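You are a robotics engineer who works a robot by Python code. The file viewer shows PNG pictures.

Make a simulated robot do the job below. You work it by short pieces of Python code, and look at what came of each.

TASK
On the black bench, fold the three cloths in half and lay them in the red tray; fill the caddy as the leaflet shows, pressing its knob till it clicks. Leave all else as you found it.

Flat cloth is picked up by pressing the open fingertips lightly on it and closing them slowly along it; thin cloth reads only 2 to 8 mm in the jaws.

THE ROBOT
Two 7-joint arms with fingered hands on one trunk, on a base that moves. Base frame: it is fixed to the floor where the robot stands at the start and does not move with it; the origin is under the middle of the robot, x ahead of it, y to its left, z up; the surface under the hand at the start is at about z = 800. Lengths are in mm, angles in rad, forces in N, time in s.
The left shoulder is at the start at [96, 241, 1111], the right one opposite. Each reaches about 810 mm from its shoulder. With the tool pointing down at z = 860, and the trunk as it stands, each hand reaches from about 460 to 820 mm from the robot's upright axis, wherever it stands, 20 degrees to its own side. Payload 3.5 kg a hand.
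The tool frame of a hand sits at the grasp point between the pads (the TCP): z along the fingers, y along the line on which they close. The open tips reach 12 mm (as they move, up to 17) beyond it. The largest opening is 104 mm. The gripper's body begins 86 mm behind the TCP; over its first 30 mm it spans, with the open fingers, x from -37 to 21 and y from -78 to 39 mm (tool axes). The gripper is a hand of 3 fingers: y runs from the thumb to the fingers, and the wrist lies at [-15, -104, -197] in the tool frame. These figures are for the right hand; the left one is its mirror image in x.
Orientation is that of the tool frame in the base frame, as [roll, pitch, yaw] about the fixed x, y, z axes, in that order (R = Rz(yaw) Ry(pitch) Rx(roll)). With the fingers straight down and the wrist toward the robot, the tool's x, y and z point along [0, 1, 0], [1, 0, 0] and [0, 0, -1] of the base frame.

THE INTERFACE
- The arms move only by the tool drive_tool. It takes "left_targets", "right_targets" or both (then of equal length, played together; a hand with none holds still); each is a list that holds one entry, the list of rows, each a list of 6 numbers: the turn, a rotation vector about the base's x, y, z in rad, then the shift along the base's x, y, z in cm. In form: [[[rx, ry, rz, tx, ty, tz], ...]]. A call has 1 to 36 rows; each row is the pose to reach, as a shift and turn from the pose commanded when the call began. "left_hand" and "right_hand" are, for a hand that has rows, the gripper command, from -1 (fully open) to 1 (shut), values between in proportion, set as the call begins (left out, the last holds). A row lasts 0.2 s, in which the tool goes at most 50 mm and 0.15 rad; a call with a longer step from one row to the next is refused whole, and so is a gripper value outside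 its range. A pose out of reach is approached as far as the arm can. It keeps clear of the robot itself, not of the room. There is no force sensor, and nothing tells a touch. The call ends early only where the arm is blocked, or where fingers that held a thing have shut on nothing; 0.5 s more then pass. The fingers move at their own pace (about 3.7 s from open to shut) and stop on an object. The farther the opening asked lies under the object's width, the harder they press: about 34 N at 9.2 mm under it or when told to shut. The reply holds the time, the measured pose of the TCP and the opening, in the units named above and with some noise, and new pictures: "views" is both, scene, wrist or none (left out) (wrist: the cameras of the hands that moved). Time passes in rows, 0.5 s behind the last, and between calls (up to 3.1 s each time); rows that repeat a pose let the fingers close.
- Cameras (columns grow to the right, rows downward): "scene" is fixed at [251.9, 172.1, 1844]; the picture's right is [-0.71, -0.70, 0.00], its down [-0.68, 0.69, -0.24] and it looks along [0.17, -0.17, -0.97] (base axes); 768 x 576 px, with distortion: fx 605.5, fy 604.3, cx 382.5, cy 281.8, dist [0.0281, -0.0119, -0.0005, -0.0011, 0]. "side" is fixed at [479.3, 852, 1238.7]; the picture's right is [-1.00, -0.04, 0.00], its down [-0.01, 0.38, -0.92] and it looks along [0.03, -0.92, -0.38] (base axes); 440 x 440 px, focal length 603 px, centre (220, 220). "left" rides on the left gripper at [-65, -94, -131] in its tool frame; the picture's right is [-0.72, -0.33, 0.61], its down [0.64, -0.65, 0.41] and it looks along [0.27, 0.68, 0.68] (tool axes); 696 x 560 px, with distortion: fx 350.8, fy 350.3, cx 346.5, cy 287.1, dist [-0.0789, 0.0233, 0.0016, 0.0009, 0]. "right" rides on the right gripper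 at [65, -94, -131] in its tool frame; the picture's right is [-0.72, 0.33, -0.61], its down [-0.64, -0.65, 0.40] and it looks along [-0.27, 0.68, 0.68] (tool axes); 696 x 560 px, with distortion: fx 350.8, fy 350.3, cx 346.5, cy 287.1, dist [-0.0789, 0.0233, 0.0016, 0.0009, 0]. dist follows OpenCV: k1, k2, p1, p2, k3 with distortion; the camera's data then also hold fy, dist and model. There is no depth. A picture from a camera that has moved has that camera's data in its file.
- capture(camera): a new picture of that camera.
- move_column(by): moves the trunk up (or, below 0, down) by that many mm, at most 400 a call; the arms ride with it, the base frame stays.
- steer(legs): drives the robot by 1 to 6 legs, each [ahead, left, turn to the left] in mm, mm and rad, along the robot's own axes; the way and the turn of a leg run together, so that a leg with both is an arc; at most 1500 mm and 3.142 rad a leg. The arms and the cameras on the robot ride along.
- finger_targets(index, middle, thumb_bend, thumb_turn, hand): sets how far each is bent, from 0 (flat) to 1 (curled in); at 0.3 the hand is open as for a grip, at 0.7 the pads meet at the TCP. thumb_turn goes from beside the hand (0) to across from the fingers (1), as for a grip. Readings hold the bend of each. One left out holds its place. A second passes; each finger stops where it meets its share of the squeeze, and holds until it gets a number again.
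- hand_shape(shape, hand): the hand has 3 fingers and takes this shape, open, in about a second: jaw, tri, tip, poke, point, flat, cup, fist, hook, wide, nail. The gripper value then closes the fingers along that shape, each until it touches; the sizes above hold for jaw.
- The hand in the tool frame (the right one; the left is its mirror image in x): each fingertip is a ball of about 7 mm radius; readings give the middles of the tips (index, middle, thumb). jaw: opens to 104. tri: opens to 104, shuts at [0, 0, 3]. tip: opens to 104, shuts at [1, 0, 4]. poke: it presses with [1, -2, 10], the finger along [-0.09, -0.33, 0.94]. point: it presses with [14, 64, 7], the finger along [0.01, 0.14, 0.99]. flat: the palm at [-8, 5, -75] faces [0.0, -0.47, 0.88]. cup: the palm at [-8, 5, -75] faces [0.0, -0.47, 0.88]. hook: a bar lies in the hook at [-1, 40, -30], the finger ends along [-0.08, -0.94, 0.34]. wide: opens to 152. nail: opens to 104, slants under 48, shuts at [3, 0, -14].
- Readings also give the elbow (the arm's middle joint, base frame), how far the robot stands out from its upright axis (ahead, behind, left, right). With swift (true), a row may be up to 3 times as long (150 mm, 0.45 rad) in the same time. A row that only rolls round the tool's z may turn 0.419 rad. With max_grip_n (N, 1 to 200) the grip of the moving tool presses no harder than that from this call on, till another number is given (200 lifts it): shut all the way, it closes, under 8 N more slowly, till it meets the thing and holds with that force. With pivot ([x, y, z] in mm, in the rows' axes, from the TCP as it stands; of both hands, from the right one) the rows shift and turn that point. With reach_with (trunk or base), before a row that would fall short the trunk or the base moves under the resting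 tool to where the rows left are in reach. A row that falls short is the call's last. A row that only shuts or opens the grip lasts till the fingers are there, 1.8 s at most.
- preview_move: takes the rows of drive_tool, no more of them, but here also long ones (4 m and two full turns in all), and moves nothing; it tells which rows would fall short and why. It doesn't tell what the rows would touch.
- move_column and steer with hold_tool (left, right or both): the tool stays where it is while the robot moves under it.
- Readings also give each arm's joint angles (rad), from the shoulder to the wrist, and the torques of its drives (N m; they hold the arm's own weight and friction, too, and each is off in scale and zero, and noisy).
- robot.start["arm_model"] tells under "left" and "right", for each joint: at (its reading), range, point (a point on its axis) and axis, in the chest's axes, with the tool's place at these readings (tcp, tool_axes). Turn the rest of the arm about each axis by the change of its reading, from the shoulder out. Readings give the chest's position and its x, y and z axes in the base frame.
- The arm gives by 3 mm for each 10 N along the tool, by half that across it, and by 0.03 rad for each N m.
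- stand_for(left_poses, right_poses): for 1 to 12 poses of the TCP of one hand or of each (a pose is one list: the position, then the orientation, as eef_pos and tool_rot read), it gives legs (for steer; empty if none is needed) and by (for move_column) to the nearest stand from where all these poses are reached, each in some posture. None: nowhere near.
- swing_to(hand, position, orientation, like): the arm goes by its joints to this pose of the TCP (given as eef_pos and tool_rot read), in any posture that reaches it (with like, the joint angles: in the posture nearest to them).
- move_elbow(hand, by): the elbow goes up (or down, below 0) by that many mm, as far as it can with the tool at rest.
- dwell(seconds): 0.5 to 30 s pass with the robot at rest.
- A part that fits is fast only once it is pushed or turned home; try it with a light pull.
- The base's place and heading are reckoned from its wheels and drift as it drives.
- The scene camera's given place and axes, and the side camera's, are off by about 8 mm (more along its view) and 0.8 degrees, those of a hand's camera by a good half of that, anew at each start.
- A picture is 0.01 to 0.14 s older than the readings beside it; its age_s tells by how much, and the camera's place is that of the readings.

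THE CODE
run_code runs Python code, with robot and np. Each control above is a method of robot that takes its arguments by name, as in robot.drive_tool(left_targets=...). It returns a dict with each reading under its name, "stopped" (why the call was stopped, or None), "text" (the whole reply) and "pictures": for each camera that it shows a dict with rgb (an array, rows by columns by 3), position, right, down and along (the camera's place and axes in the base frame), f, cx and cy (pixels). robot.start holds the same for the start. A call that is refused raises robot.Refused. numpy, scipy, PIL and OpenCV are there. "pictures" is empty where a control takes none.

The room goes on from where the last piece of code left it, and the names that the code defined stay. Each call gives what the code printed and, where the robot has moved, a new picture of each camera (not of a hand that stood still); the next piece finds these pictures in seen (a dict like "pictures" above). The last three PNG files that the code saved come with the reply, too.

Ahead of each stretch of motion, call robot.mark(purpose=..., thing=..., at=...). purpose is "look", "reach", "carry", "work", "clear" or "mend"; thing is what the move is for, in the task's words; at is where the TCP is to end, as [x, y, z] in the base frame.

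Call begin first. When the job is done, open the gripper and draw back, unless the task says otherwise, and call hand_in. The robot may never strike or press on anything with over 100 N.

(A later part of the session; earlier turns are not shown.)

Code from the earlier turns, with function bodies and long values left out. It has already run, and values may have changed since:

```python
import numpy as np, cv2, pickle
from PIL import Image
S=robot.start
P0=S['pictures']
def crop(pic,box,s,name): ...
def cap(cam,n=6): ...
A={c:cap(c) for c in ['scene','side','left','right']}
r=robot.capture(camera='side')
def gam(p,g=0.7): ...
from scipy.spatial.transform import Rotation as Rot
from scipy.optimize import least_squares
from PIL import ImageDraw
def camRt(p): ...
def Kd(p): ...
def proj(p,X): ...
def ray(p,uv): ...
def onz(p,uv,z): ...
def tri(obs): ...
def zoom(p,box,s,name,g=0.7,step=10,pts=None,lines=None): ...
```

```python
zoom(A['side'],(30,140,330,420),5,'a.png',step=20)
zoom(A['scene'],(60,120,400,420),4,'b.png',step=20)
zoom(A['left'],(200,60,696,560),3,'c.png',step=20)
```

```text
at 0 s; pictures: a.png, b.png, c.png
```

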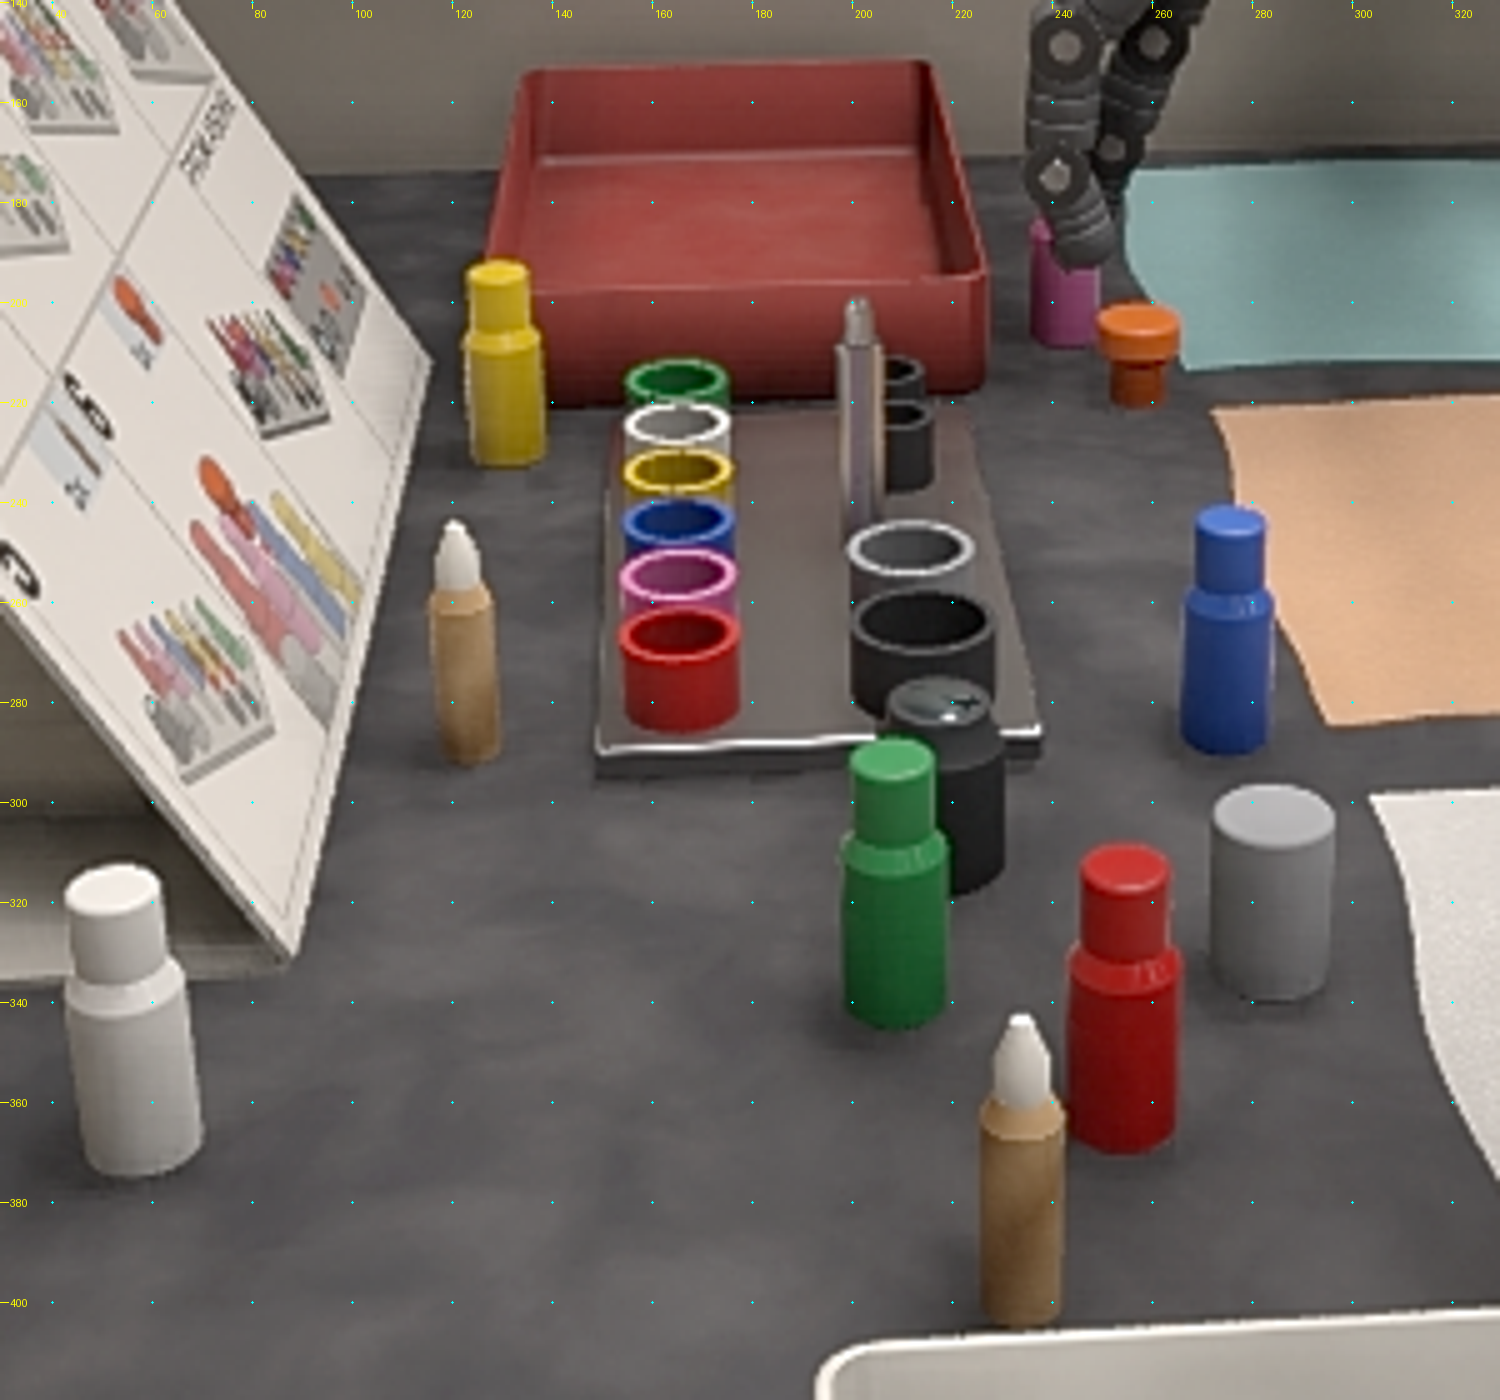

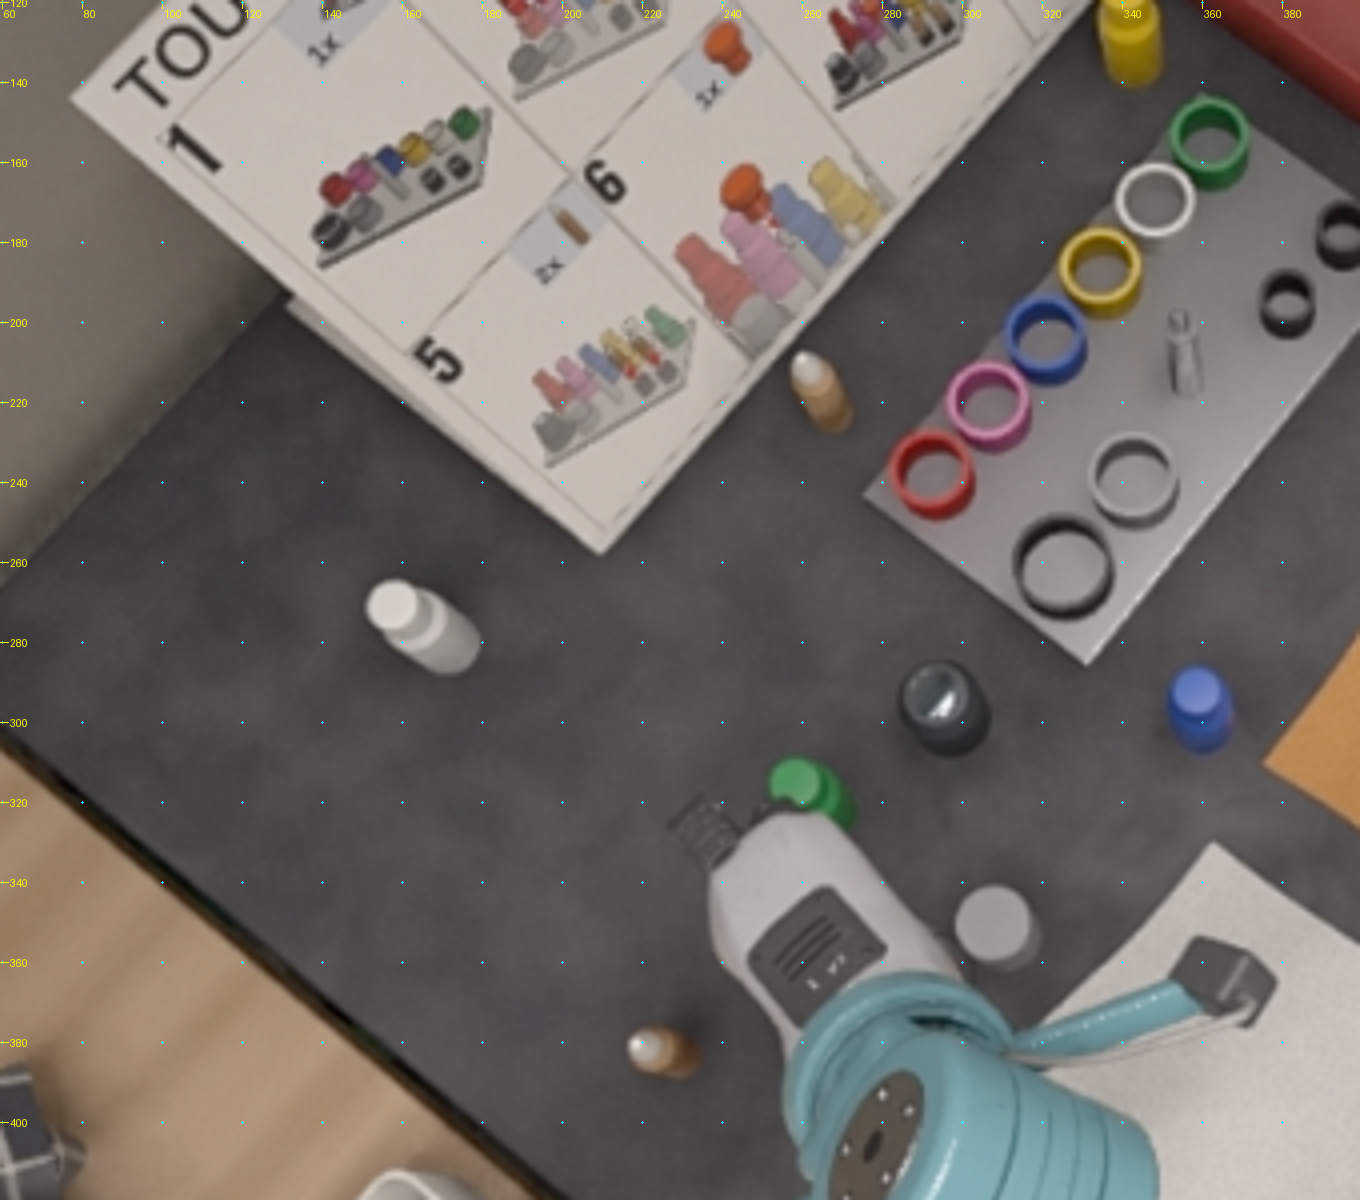

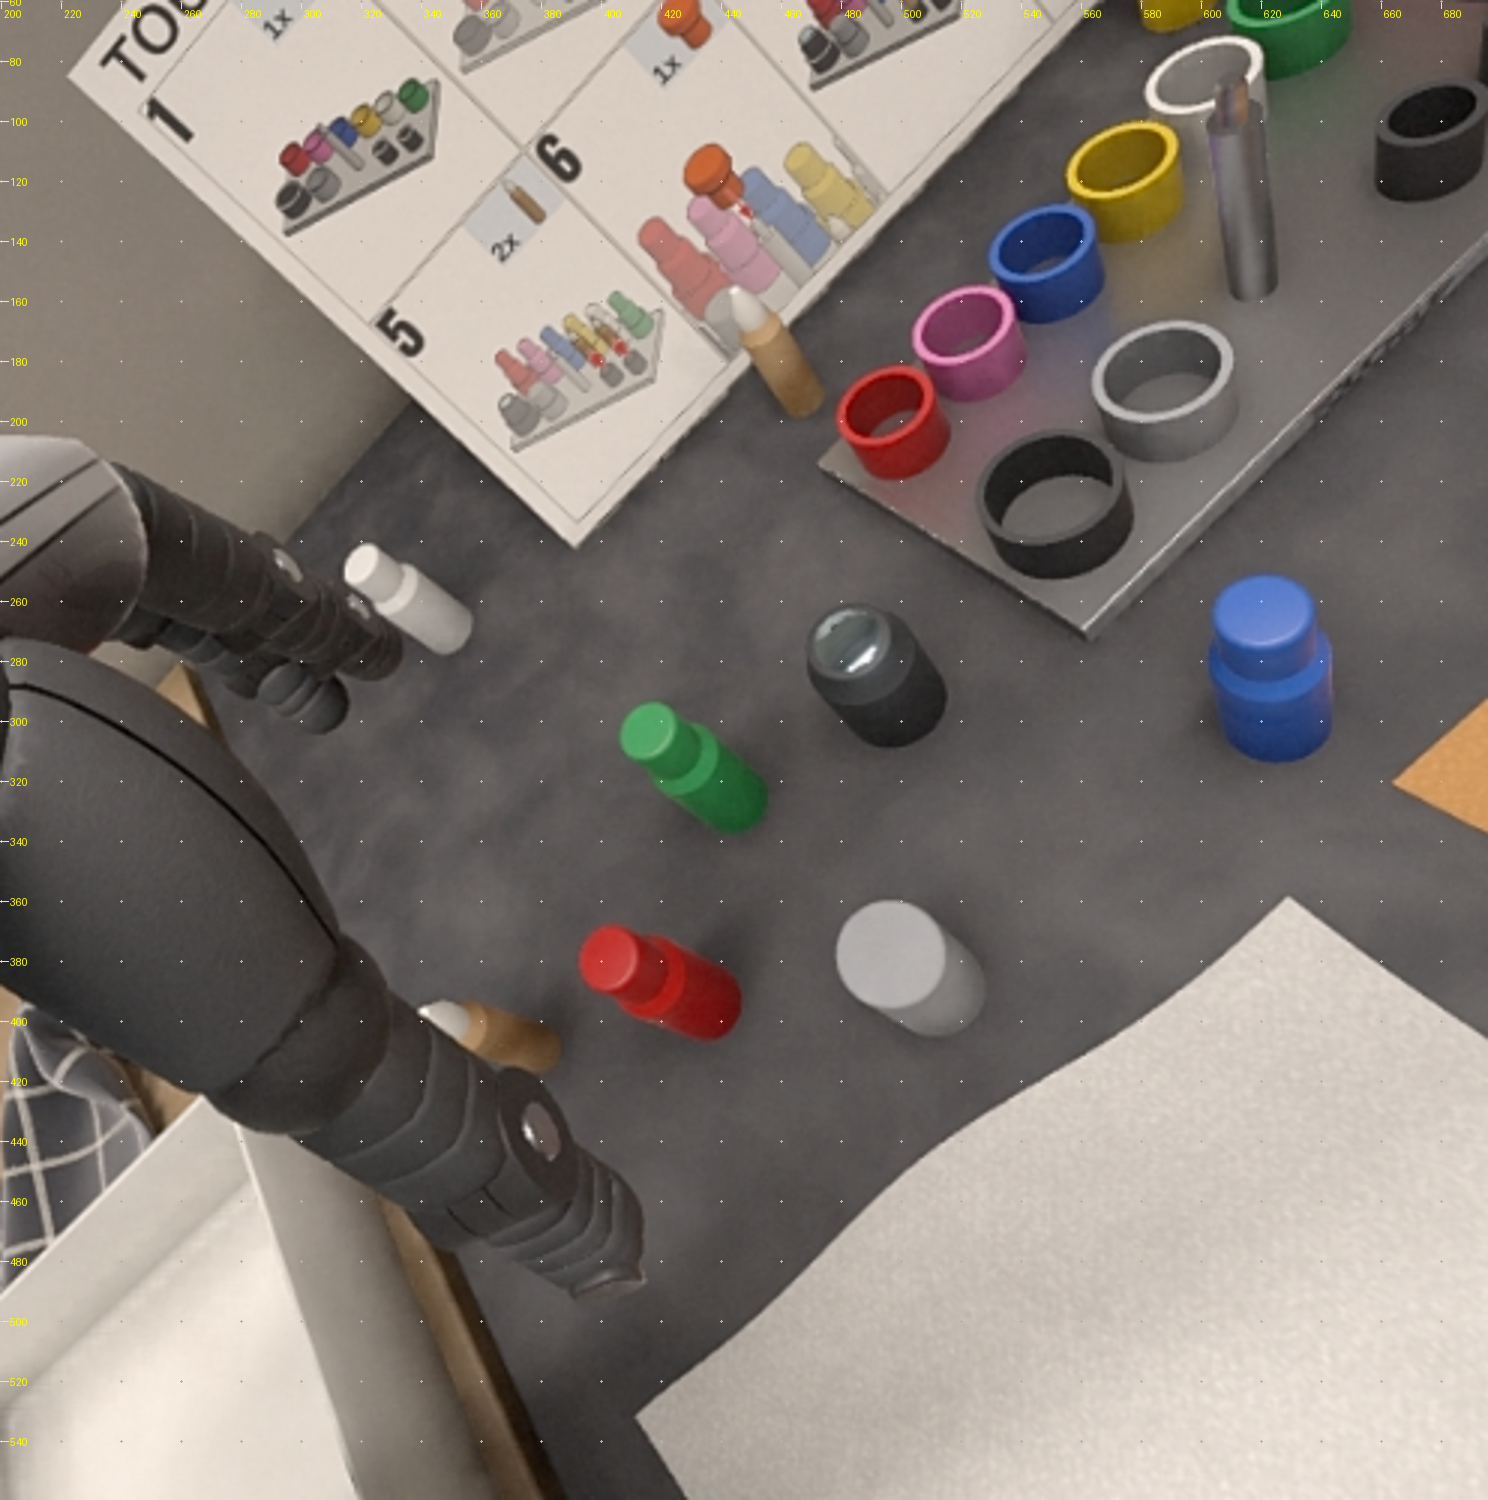

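```python
zoom(A['scene'],(340,0,690,330),4,'a.png',step=20)
zoom(A['scene'],(260,290,560,576),4.5,'b.png',step=20)
zoom(A['right'],(0,0,500,560),2.6,'c.png',step=20)
```

```text
at 0 s; pictures: a.png, b.png, c.png
```

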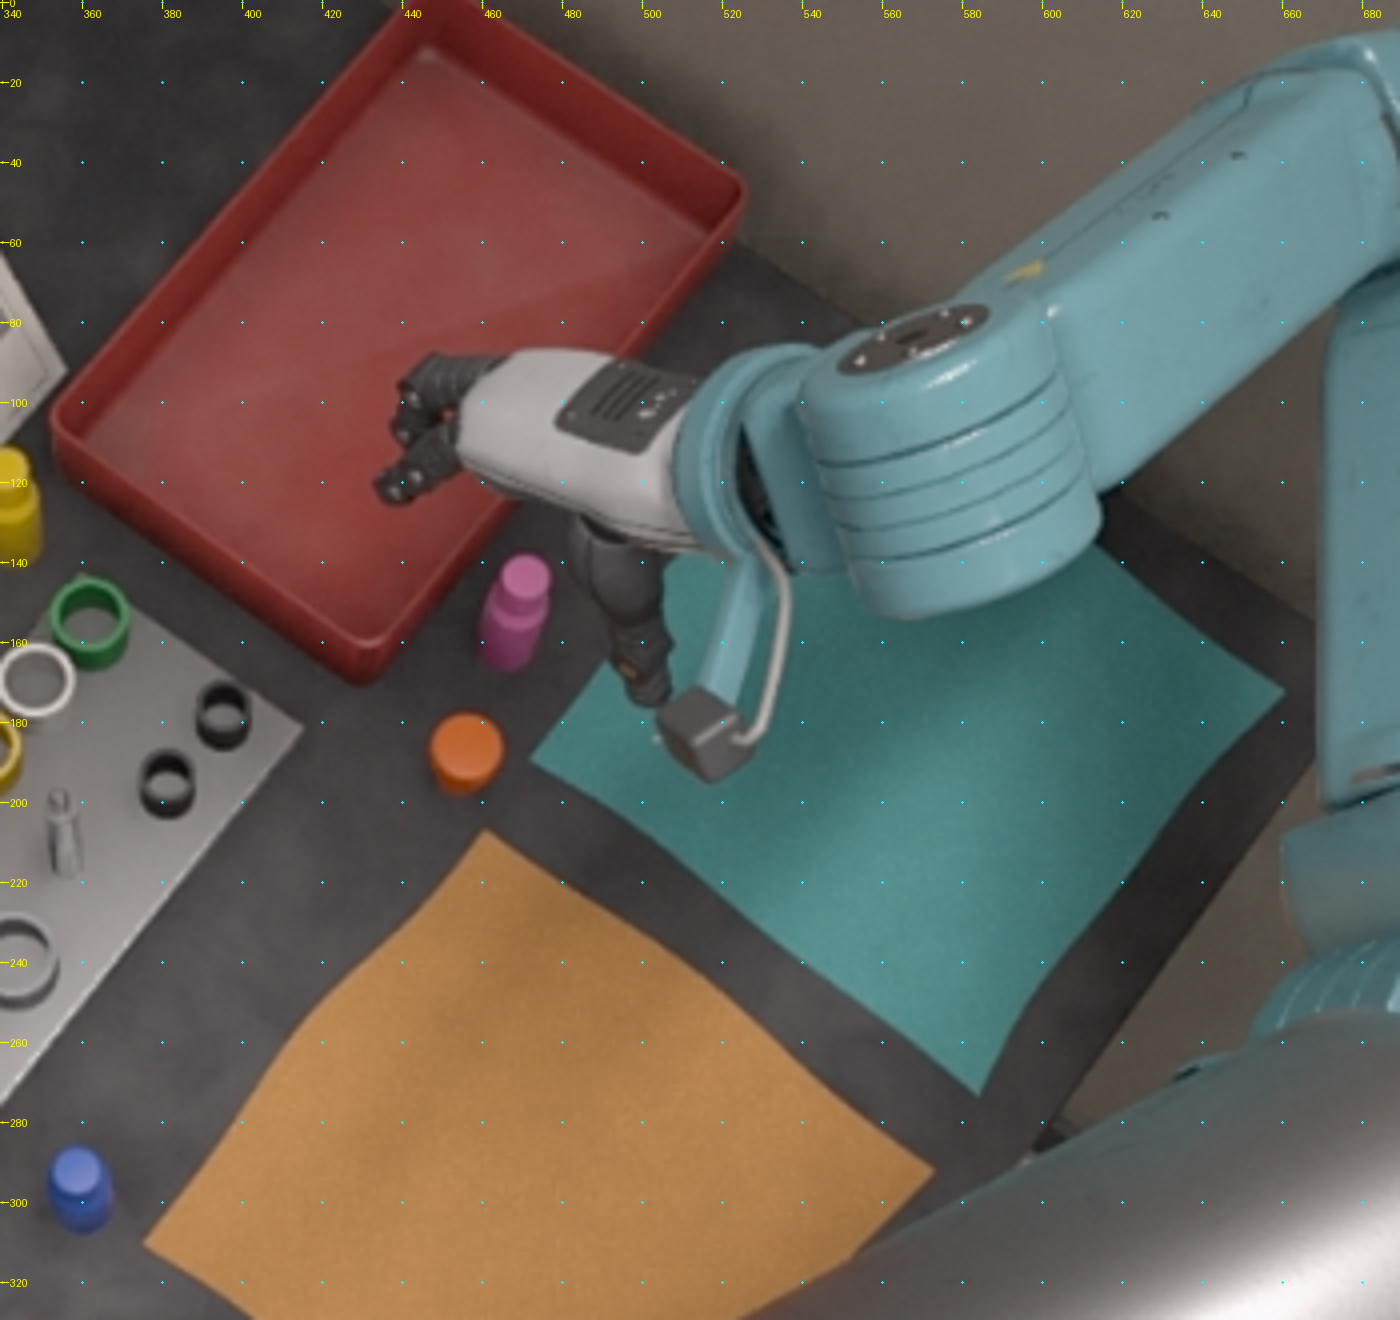

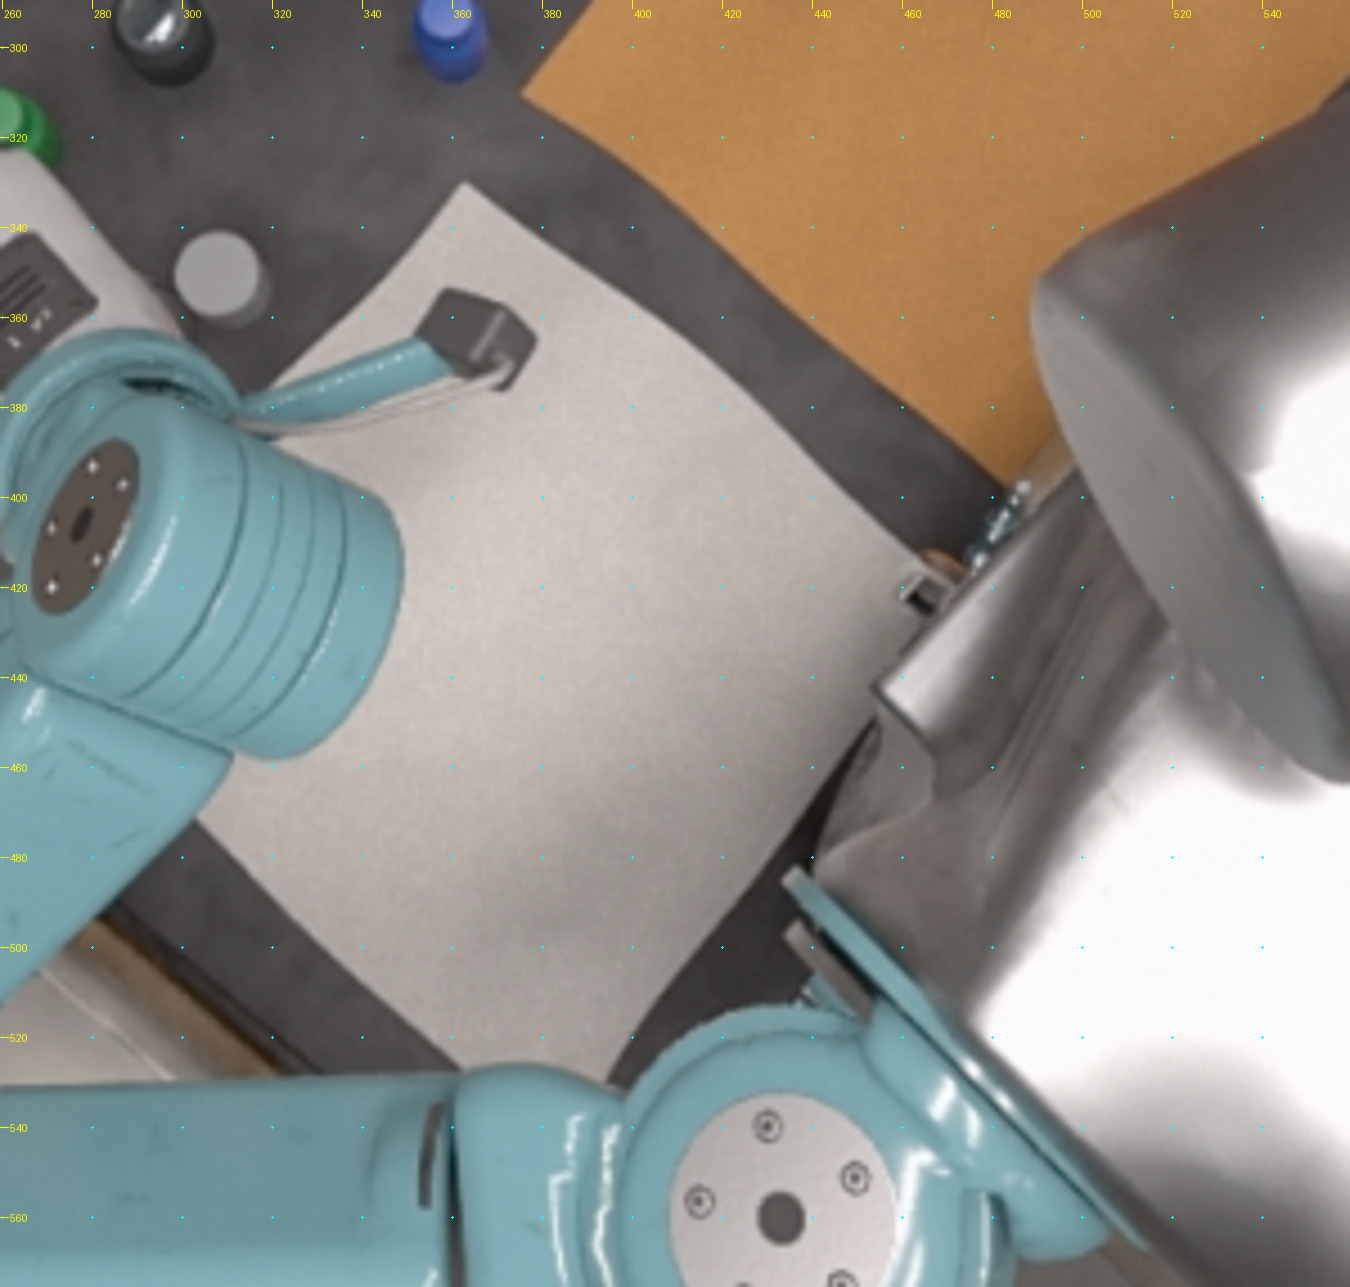

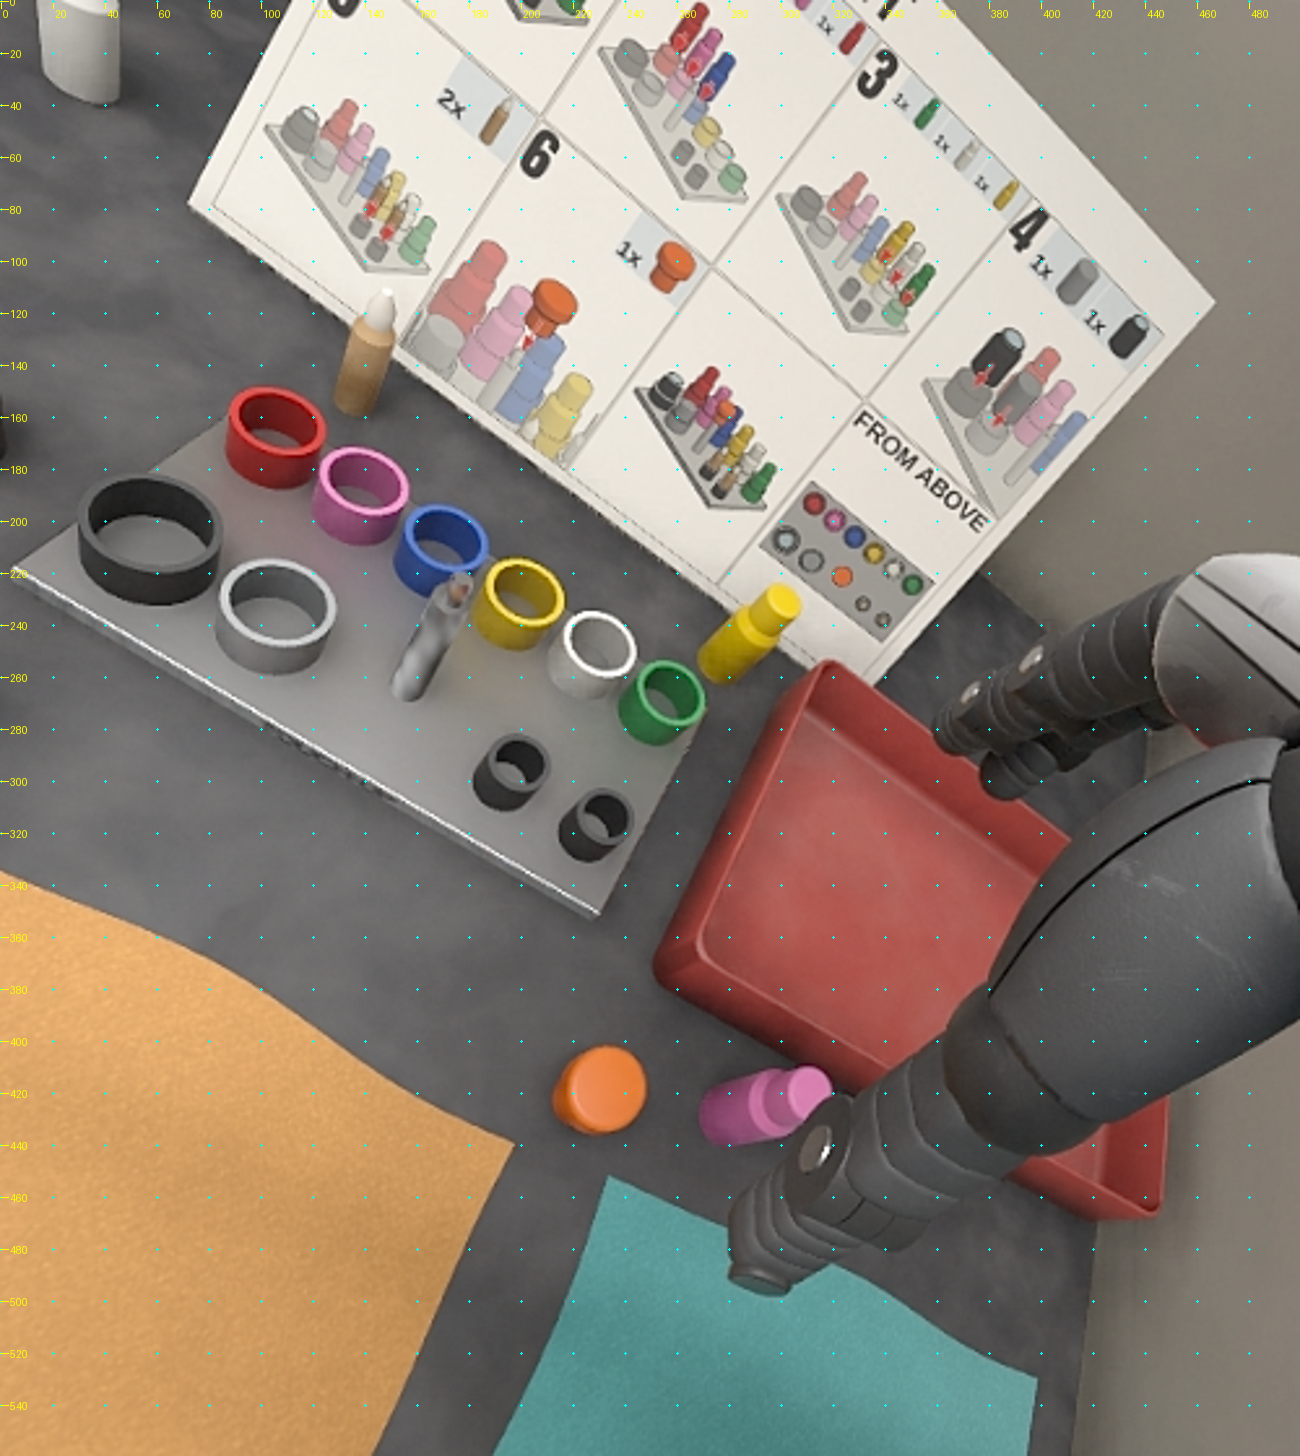

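```python
OBS=[]
def add(pic,cam,box,s,d,sig=0.6):
    for k,(X,Y) in d.items(): OBS.append((pic,cam,k,np.array([X/s+box[0]-.5,Y/s+box[1]-.5]),sig))
add(A['scene'],'scene',(245,100),6,dict(r_red=(286,826),r_pink=(372,721),r_blue=(457,620),r_yellow=(540,519),r_white=(623,420),r_green=(704,321),r_grey=(589,834),r_black=(484,963),r_p1=(821,565),r_p2=(905,463),post=(657,595),cLF=(185,862),cLN=(520,1117),cRN=(1026,491),yellow=(578,103),pink=(1359,265),knob=(1271,519),blue=(684,1155),black=(292,1162),pen1=(94,659),green=(82,1292),oFL=(784,1264),oFR=(1298,644),tFL=(1364,539)),0.4)
add(A['right'],'right',(0,100),4,dict(r_red=(426,247),r_pink=(560,340),r_blue=(686,428),r_yellow=(806,512),r_white=(923,590),r_green=(1032,667),r_grey=(427,526),r_black=(231,403),r_p1=(799,770),r_p2=(931,855),post=(710,494),cLN=(20,473),cRN=(923,1003),yellow=(1206,524),pink=(1245,1276),knob=(934,1271),pen1=(596,50),oFR=(792,1360),tFL=(936,1409)))
add(A['left'],'left',(430,0),4.5,dict(r_red=(293,877),r_pink=(411,756),r_blue=(528,635),r_yellow=(650,509),r_white=(771,383),r_green=(900,252),r_grey=(709,826),r_black=(541,1000),r_p1=(1113,437),post=(812,390),cLF=(191,965),cLN=(595,1218),yellow=(702,45),blue=(860,1186),black=(243,1228),pen1=(66,706),oFL=(1053,1443)))
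add(A['left'],'left',(200,60),3,dict(white=(361,565),green=(648,730),red=(608,959),grey=(890,954),pen2=(425,1012),wFR=(1288,896),lBL=(575,547),lTL=(67,75),lX=(523,148)))
add(A['scene'],'scene',(60,120),4,dict(white=(392,604),grey=(993,923),pen2=(636,1048),wFR=(1213,842),lBL=(600,555),lTL=(69,98),lX=(573,174)),0.4)
add(A['scene'],'scene',(340,0),4,dict(lBR=(67,371)))
add(A['side'],'side',(30,140),5,dict(r_red=(680,633),r_pink=(678,574),r_blue=(678,520),r_yellow=(678,469),r_white=(677,423),r_green=(677,380),r_grey=(911,547),r_black=(922,620),post=(859,301),yellow=(498,271),knob=(1139,319),blue=(1230,520),black=(940,698),green=(892,758),red=(1125,866),grey=(1273,816),white=(113,888),pen1=(455,523),pen2=(1021,1018),cLF=(597,748),cLN=(1041,730),oFL=(1329,725),oFR=(1210,410),tFL=(1186,370),wFR=(1368,795),lBL=(295,958),lBR=(432,360)),0.5)
add(A['right'],'right',(0,0),2.6,dict(lBL=(188,203),lX=(540,115)))
CAL={c:np.zeros(6) for c in ['scene','side','left','right']}
def cor(p,cam,c=None):
    c=CAL[cam] if c is None else c
    R,t=camRt(p); q=dict(p); R2=Rot.from_rotvec(c[:3]).as_matrix()@R
    q['right'],q['down'],q['along']=R2; q['position']=t+R.T@c[3:]
    return q
groups=[['r_red','r_pink','r_blue','r_yellow','r_white','r_green'],['cLF','cLN','cRN'],['oFL','oFR','tFL','wFR'],['red','pink','blue','yellow','white','green']]
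def BA(OBS,verbose=True,extra=None):
    names=sorted({o[2] for o in OBS}); names=[n for n in names if sum(o[2]==n for o in OBS)>1]
    O=[o for o in OBS if o[2] in names]
    X0=np.array([tri([(cor(o[0],o[1]),o[3]) for o in O if o[2]==n])[0] for n in names])
    cams=list(CAL); ix={n:i for i,n in enumerate(names)}
    by={}
    for o in O: by.setdefault((id(o[0]),o[1]),[]).append(o)
    def res(x):
        C=dict(zip(cams,x[:24].reshape(4,6))); X=x[24:].reshape(-1,3); r=[]
        for (i,c),os in by.items():
            q=cor(os[0][0],c,C[c]); r.append(((proj(q,X[[ix[o[2]] for o in os]])-np.array([o[3] for o in os]))/np.array([o[4] for o in os])[:,None]).ravel())
        for c in cams:
            k=1 if c in('scene','side') else .55
            r.append(C[c]/(k*np.array([.008]*3+[4.5,4.5,7])))
        for g in groups:
            z=X[[ix[n] for n in g if n in ix],2]; r.append((z-z.mean())/0.4)
        if extra: r.append(extra(C,{n:X[ix[n]] for n in names}))
        return np.concatenate(r)
    s=least_squares(res,np.r_[np.concatenate([CAL[c] for c in cams]),X0.ravel()],loss='soft_l1',x_scale='jac')
    for c,v in zip(cams,s.x[:24].reshape(4,6)): CAL[c]=v
    X={n:s.x[24:].reshape(-1,3)[ix[n]] for n in names}
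    cov=np.linalg.inv(s.jac.T@s.jac); sd=np.sqrt(np.diag(cov))
    if verbose:
        for c in cams: print(c,np.round(np.degrees(CAL[c][:3]),2),np.round(CAL[c][3:],1))
        for n in names: print(n,np.round(X[n],1),np.round(sd[24+3*ix[n]:27+3*ix[n]],1),[round(float(np.linalg.norm(proj(cor(o[0],o[1]),X[n])[0]-o[3])),1) for o in O if o[2]==n])
    return X
np.set_printoptions(suppress=True,precision=2,linewidth=150)
W=BA(OBS)
```

```text
scene [0.47 0.12 0.1 ] [-2.3  3.4 -9.9]
side [-0.23  0.26 -0.15] [-1.5  5.4  3.3]
left [-0.35 -0.25  0.  ] [ 4.9 -2.4 -2.7]
right [-0.13  0.08  0.11] [-0.9 -1.7 -2.7]
black [513.9 127.3 847.2] [3.1 2.8 4.5] [0.5, 0.6, 0.0]
blue [432.6  51.4 866.6] [2.8 2.7 4.3] [0.2, 0.2, 0.0]
cLF [615.3  85.7 806.6] [3.6 2.9 4.7] [0.4, 0.5, 0.3]
cLN [486.8  69.2 806.4] [3.  2.8 4.7] [0.2, 0.5, 0.8, 0.1]
cRN [ 518.7 -178.4  806.5] [3.4 3.5 4.7] [0.4, 0.6]
green [523.  195.2 866.7] [3.  3.  4.3] [0.3, 0.2, 0.3]
grey [426.9 178.3 841.9] [2.8 2.9 4.5] [0.2, 0.2, 0.1]
knob [ 453.6 -216.6  827.1] [3.2 3.7 4.8] [0.2, 0.1, 0.1]
lBL [680.2 187.  800.2] [3.9 3.1 4.8] [0.2, 0.1, 0.3, 0.3]
lBR [ 727.7 -232.4  801.1] [4.6 4.3 5. ] [0.1, 0.1]
lTL [ 830.2  204.1 1062.3] [4.8 3.2 3.7] [0.1, 0.1]
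lX [760.2  85.4 922.9] [4.4 3.  4.3] [0.4, 0.3, 0.1]
oFL [401.4  45.  795.8] [2.9 2.8 4.9] [0.2, 0.3, 0.8]
oFR [ 425.8 -204.8  795.6] [3.1 3.6 4.9] [0.2, 0.3, 0.3]
pen1 [656.2  67.5 869.6] [3.8 2.9 4.4] [0.3, 0.5, 0.8, 0.2]
pen2 [488.6 312.  869.6] [2.9 3.5 4.3] [0.4, 0.9, 0.1]
pink [ 482.7 -277.7  866.7] [3.3 4.1 4.4] [0.4, 0.4]
post [547.4 -54.  893.8] [3.3 2.9 4.2] [0.3, 0.6, 0.2, 0.1]
r_black [521.7  47.4 831.1] [3.2 2.8 4.6] [0.1, 0.5, 0.5, 0.7]
r_blue [603.9 -21.2 831. ] [3.6 2.9 4.6] [0.0, 0.2, 0.1, 0.1]
r_green [ 619.3 -141.2  830.9] [3.8 3.3 4.6] [0.3, 0.3, 0.3, 0.1]
r_grey [528.3  -2.3 831.4] [3.2 2.8 4.6] [0.2, 0.1, 0.2, 0.2]
r_p1 [ 539.1 -110.1  831.9] [3.4 3.1 4.6] [0.3, 0.3, 0.1]
r_p2 [ 544.9 -152.2  829.5] [3.7 3.4 5.3] [0.4, 0.5]
r_pink [598.9  18.5 831.1] [3.5 2.8 4.6] [0.1, 0.3, 0.4, 0.2]
r_red [593.6  58.8 831.2] [3.5 2.8 4.6] [0.2, 0.2, 0.7, 0.0]
r_white [ 614.3 -101.1  831. ] [3.7 3.1 4.6] [0.0, 0.0, 0.1, 0.1]
r_yellow [608.9 -61.3 831.1] [3.6 3.  4.6] [0.2, 0.4, 0.3, 0.1]
red [465.8 245.6 866.8] [2.8 3.2 4.3] [0.1, 0.2]
tFL [ 434.4 -244.5  795.6] [3.2 3.9 4.9] [0.4, 0.2, 0.3]
wFR [392.4  85.7 795.6] [2.8 2.7 4.9] [0.3, 0.3, 0.2]
white [698.2 261.9 866.7] [3.9 3.4 4.3] [0.3, 0.3, 0.1]
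yellow [ 683.4 -153.1  866.6] [4.1 3.4 4.4] [0.1, 0.2, 0.4, 0.2]
at 0 s; pictures: none, as the robot has not moved
```

```python
C={c:cor(A[c],c) for c in A}
ZT=795.
def ortho(p,z,xr,yr,s=1.5,name=None,g=0.7,grid=50):
    xs=np.arange(xr[1],xr[0],-1/s); ys=np.arange(yr[1],yr[0],-1/s)
    XX,YY=np.meshgrid(xs,ys,indexing='ij'); Xs=np.c_[XX.ravel(),YY.ravel(),np.full(XX.size,z)]
    uv=proj(p,Xs).astype(np.float32); R,t=camRt(p); c=(Xs-t)@R.T
    bad=(c[:,2]<=0)|(np.hypot(c[:,0],c[:,1])>1.7*c[:,2]); uv[bad]=-100
    im=cv2.remap(gam(p,g),uv[:,0].reshape(XX.shape),uv[:,1].reshape(XX.shape),cv2.INTER_CUBIC)
    I=Image.fromarray(im); D=ImageDraw.Draw(I)
    if grid:
      for x in range(int(-(-xr[0]//grid)*grid),int(xr[1]),grid):
        D.text((2,(xr[1]-x)*s-5),str(x),fill='yellow')
        for y in range(int(-(-yr[0]//grid)*grid),int(yr[1]),grid):
            a,b=(yr[1]-y)*s,(xr[1]-x)*s; D.line([a-2,b,a+2,b],fill='cyan'); D.line([a,b-2,a,b+2],fill='cyan')
      for y in range(int(-(-yr[0]//grid)*grid),int(yr[1]),grid): D.text(((yr[1]-y)*s-8,2),str(y),fill='yellow')
    if name: I.save(name)
    return I
ortho(C['scene'],ZT,(0,950),(-620,480),1.3,'a.png')
def tool(r,h): return Rot.from_euler('xyz',r[h+'_tool_rot']).as_matrix(),np.array(r[h+'_eef_pos'],float)
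def tips(r,h):
    R,t=tool(r,h); return np.array(r[h+'_fingertips'])@R.T+t
T=np.vstack([tips(S,'left'),tips(S,'right')])
def circ(p,X,rad):
    R,t=camRt(p); d=X-t; d/=np.linalg.norm(d); a=np.cross(d,[0.1,0.2,1]); a/=np.linalg.norm(a); b=np.cross(d,a); th=np.linspace(0,2*np.pi,40)[:,None]
    return proj(p,X+rad*(np.cos(th)*a+np.sin(th)*b))
zoom(C['side'],(200,40,400,220),6,'b.png',step=20,lines=[circ(C['side'],x,7) for x in T])
I1=zoom(C['left'],(270,220,450,510),4,None,step=20,g=.5,lines=[circ(C['left'],x,7) for x in T[:3]])
I2=zoom(C['right'],(250,220,430,510),4,None,step=20,g=.5,lines=[circ(C['right'],x,7) for x in T[3:]])
def hcat(Is,name):
    I=Image.new('RGB',(sum(i.width for i in Is),max(i.height for i in Is))); x=0
    for i in Is: I.paste(i,(x,0)); x+=i.width
    I.save(name)
hcat([I1,I2],'c.png')
```

```text
at 0 s; pictures: a.png, b.png, c.png
```

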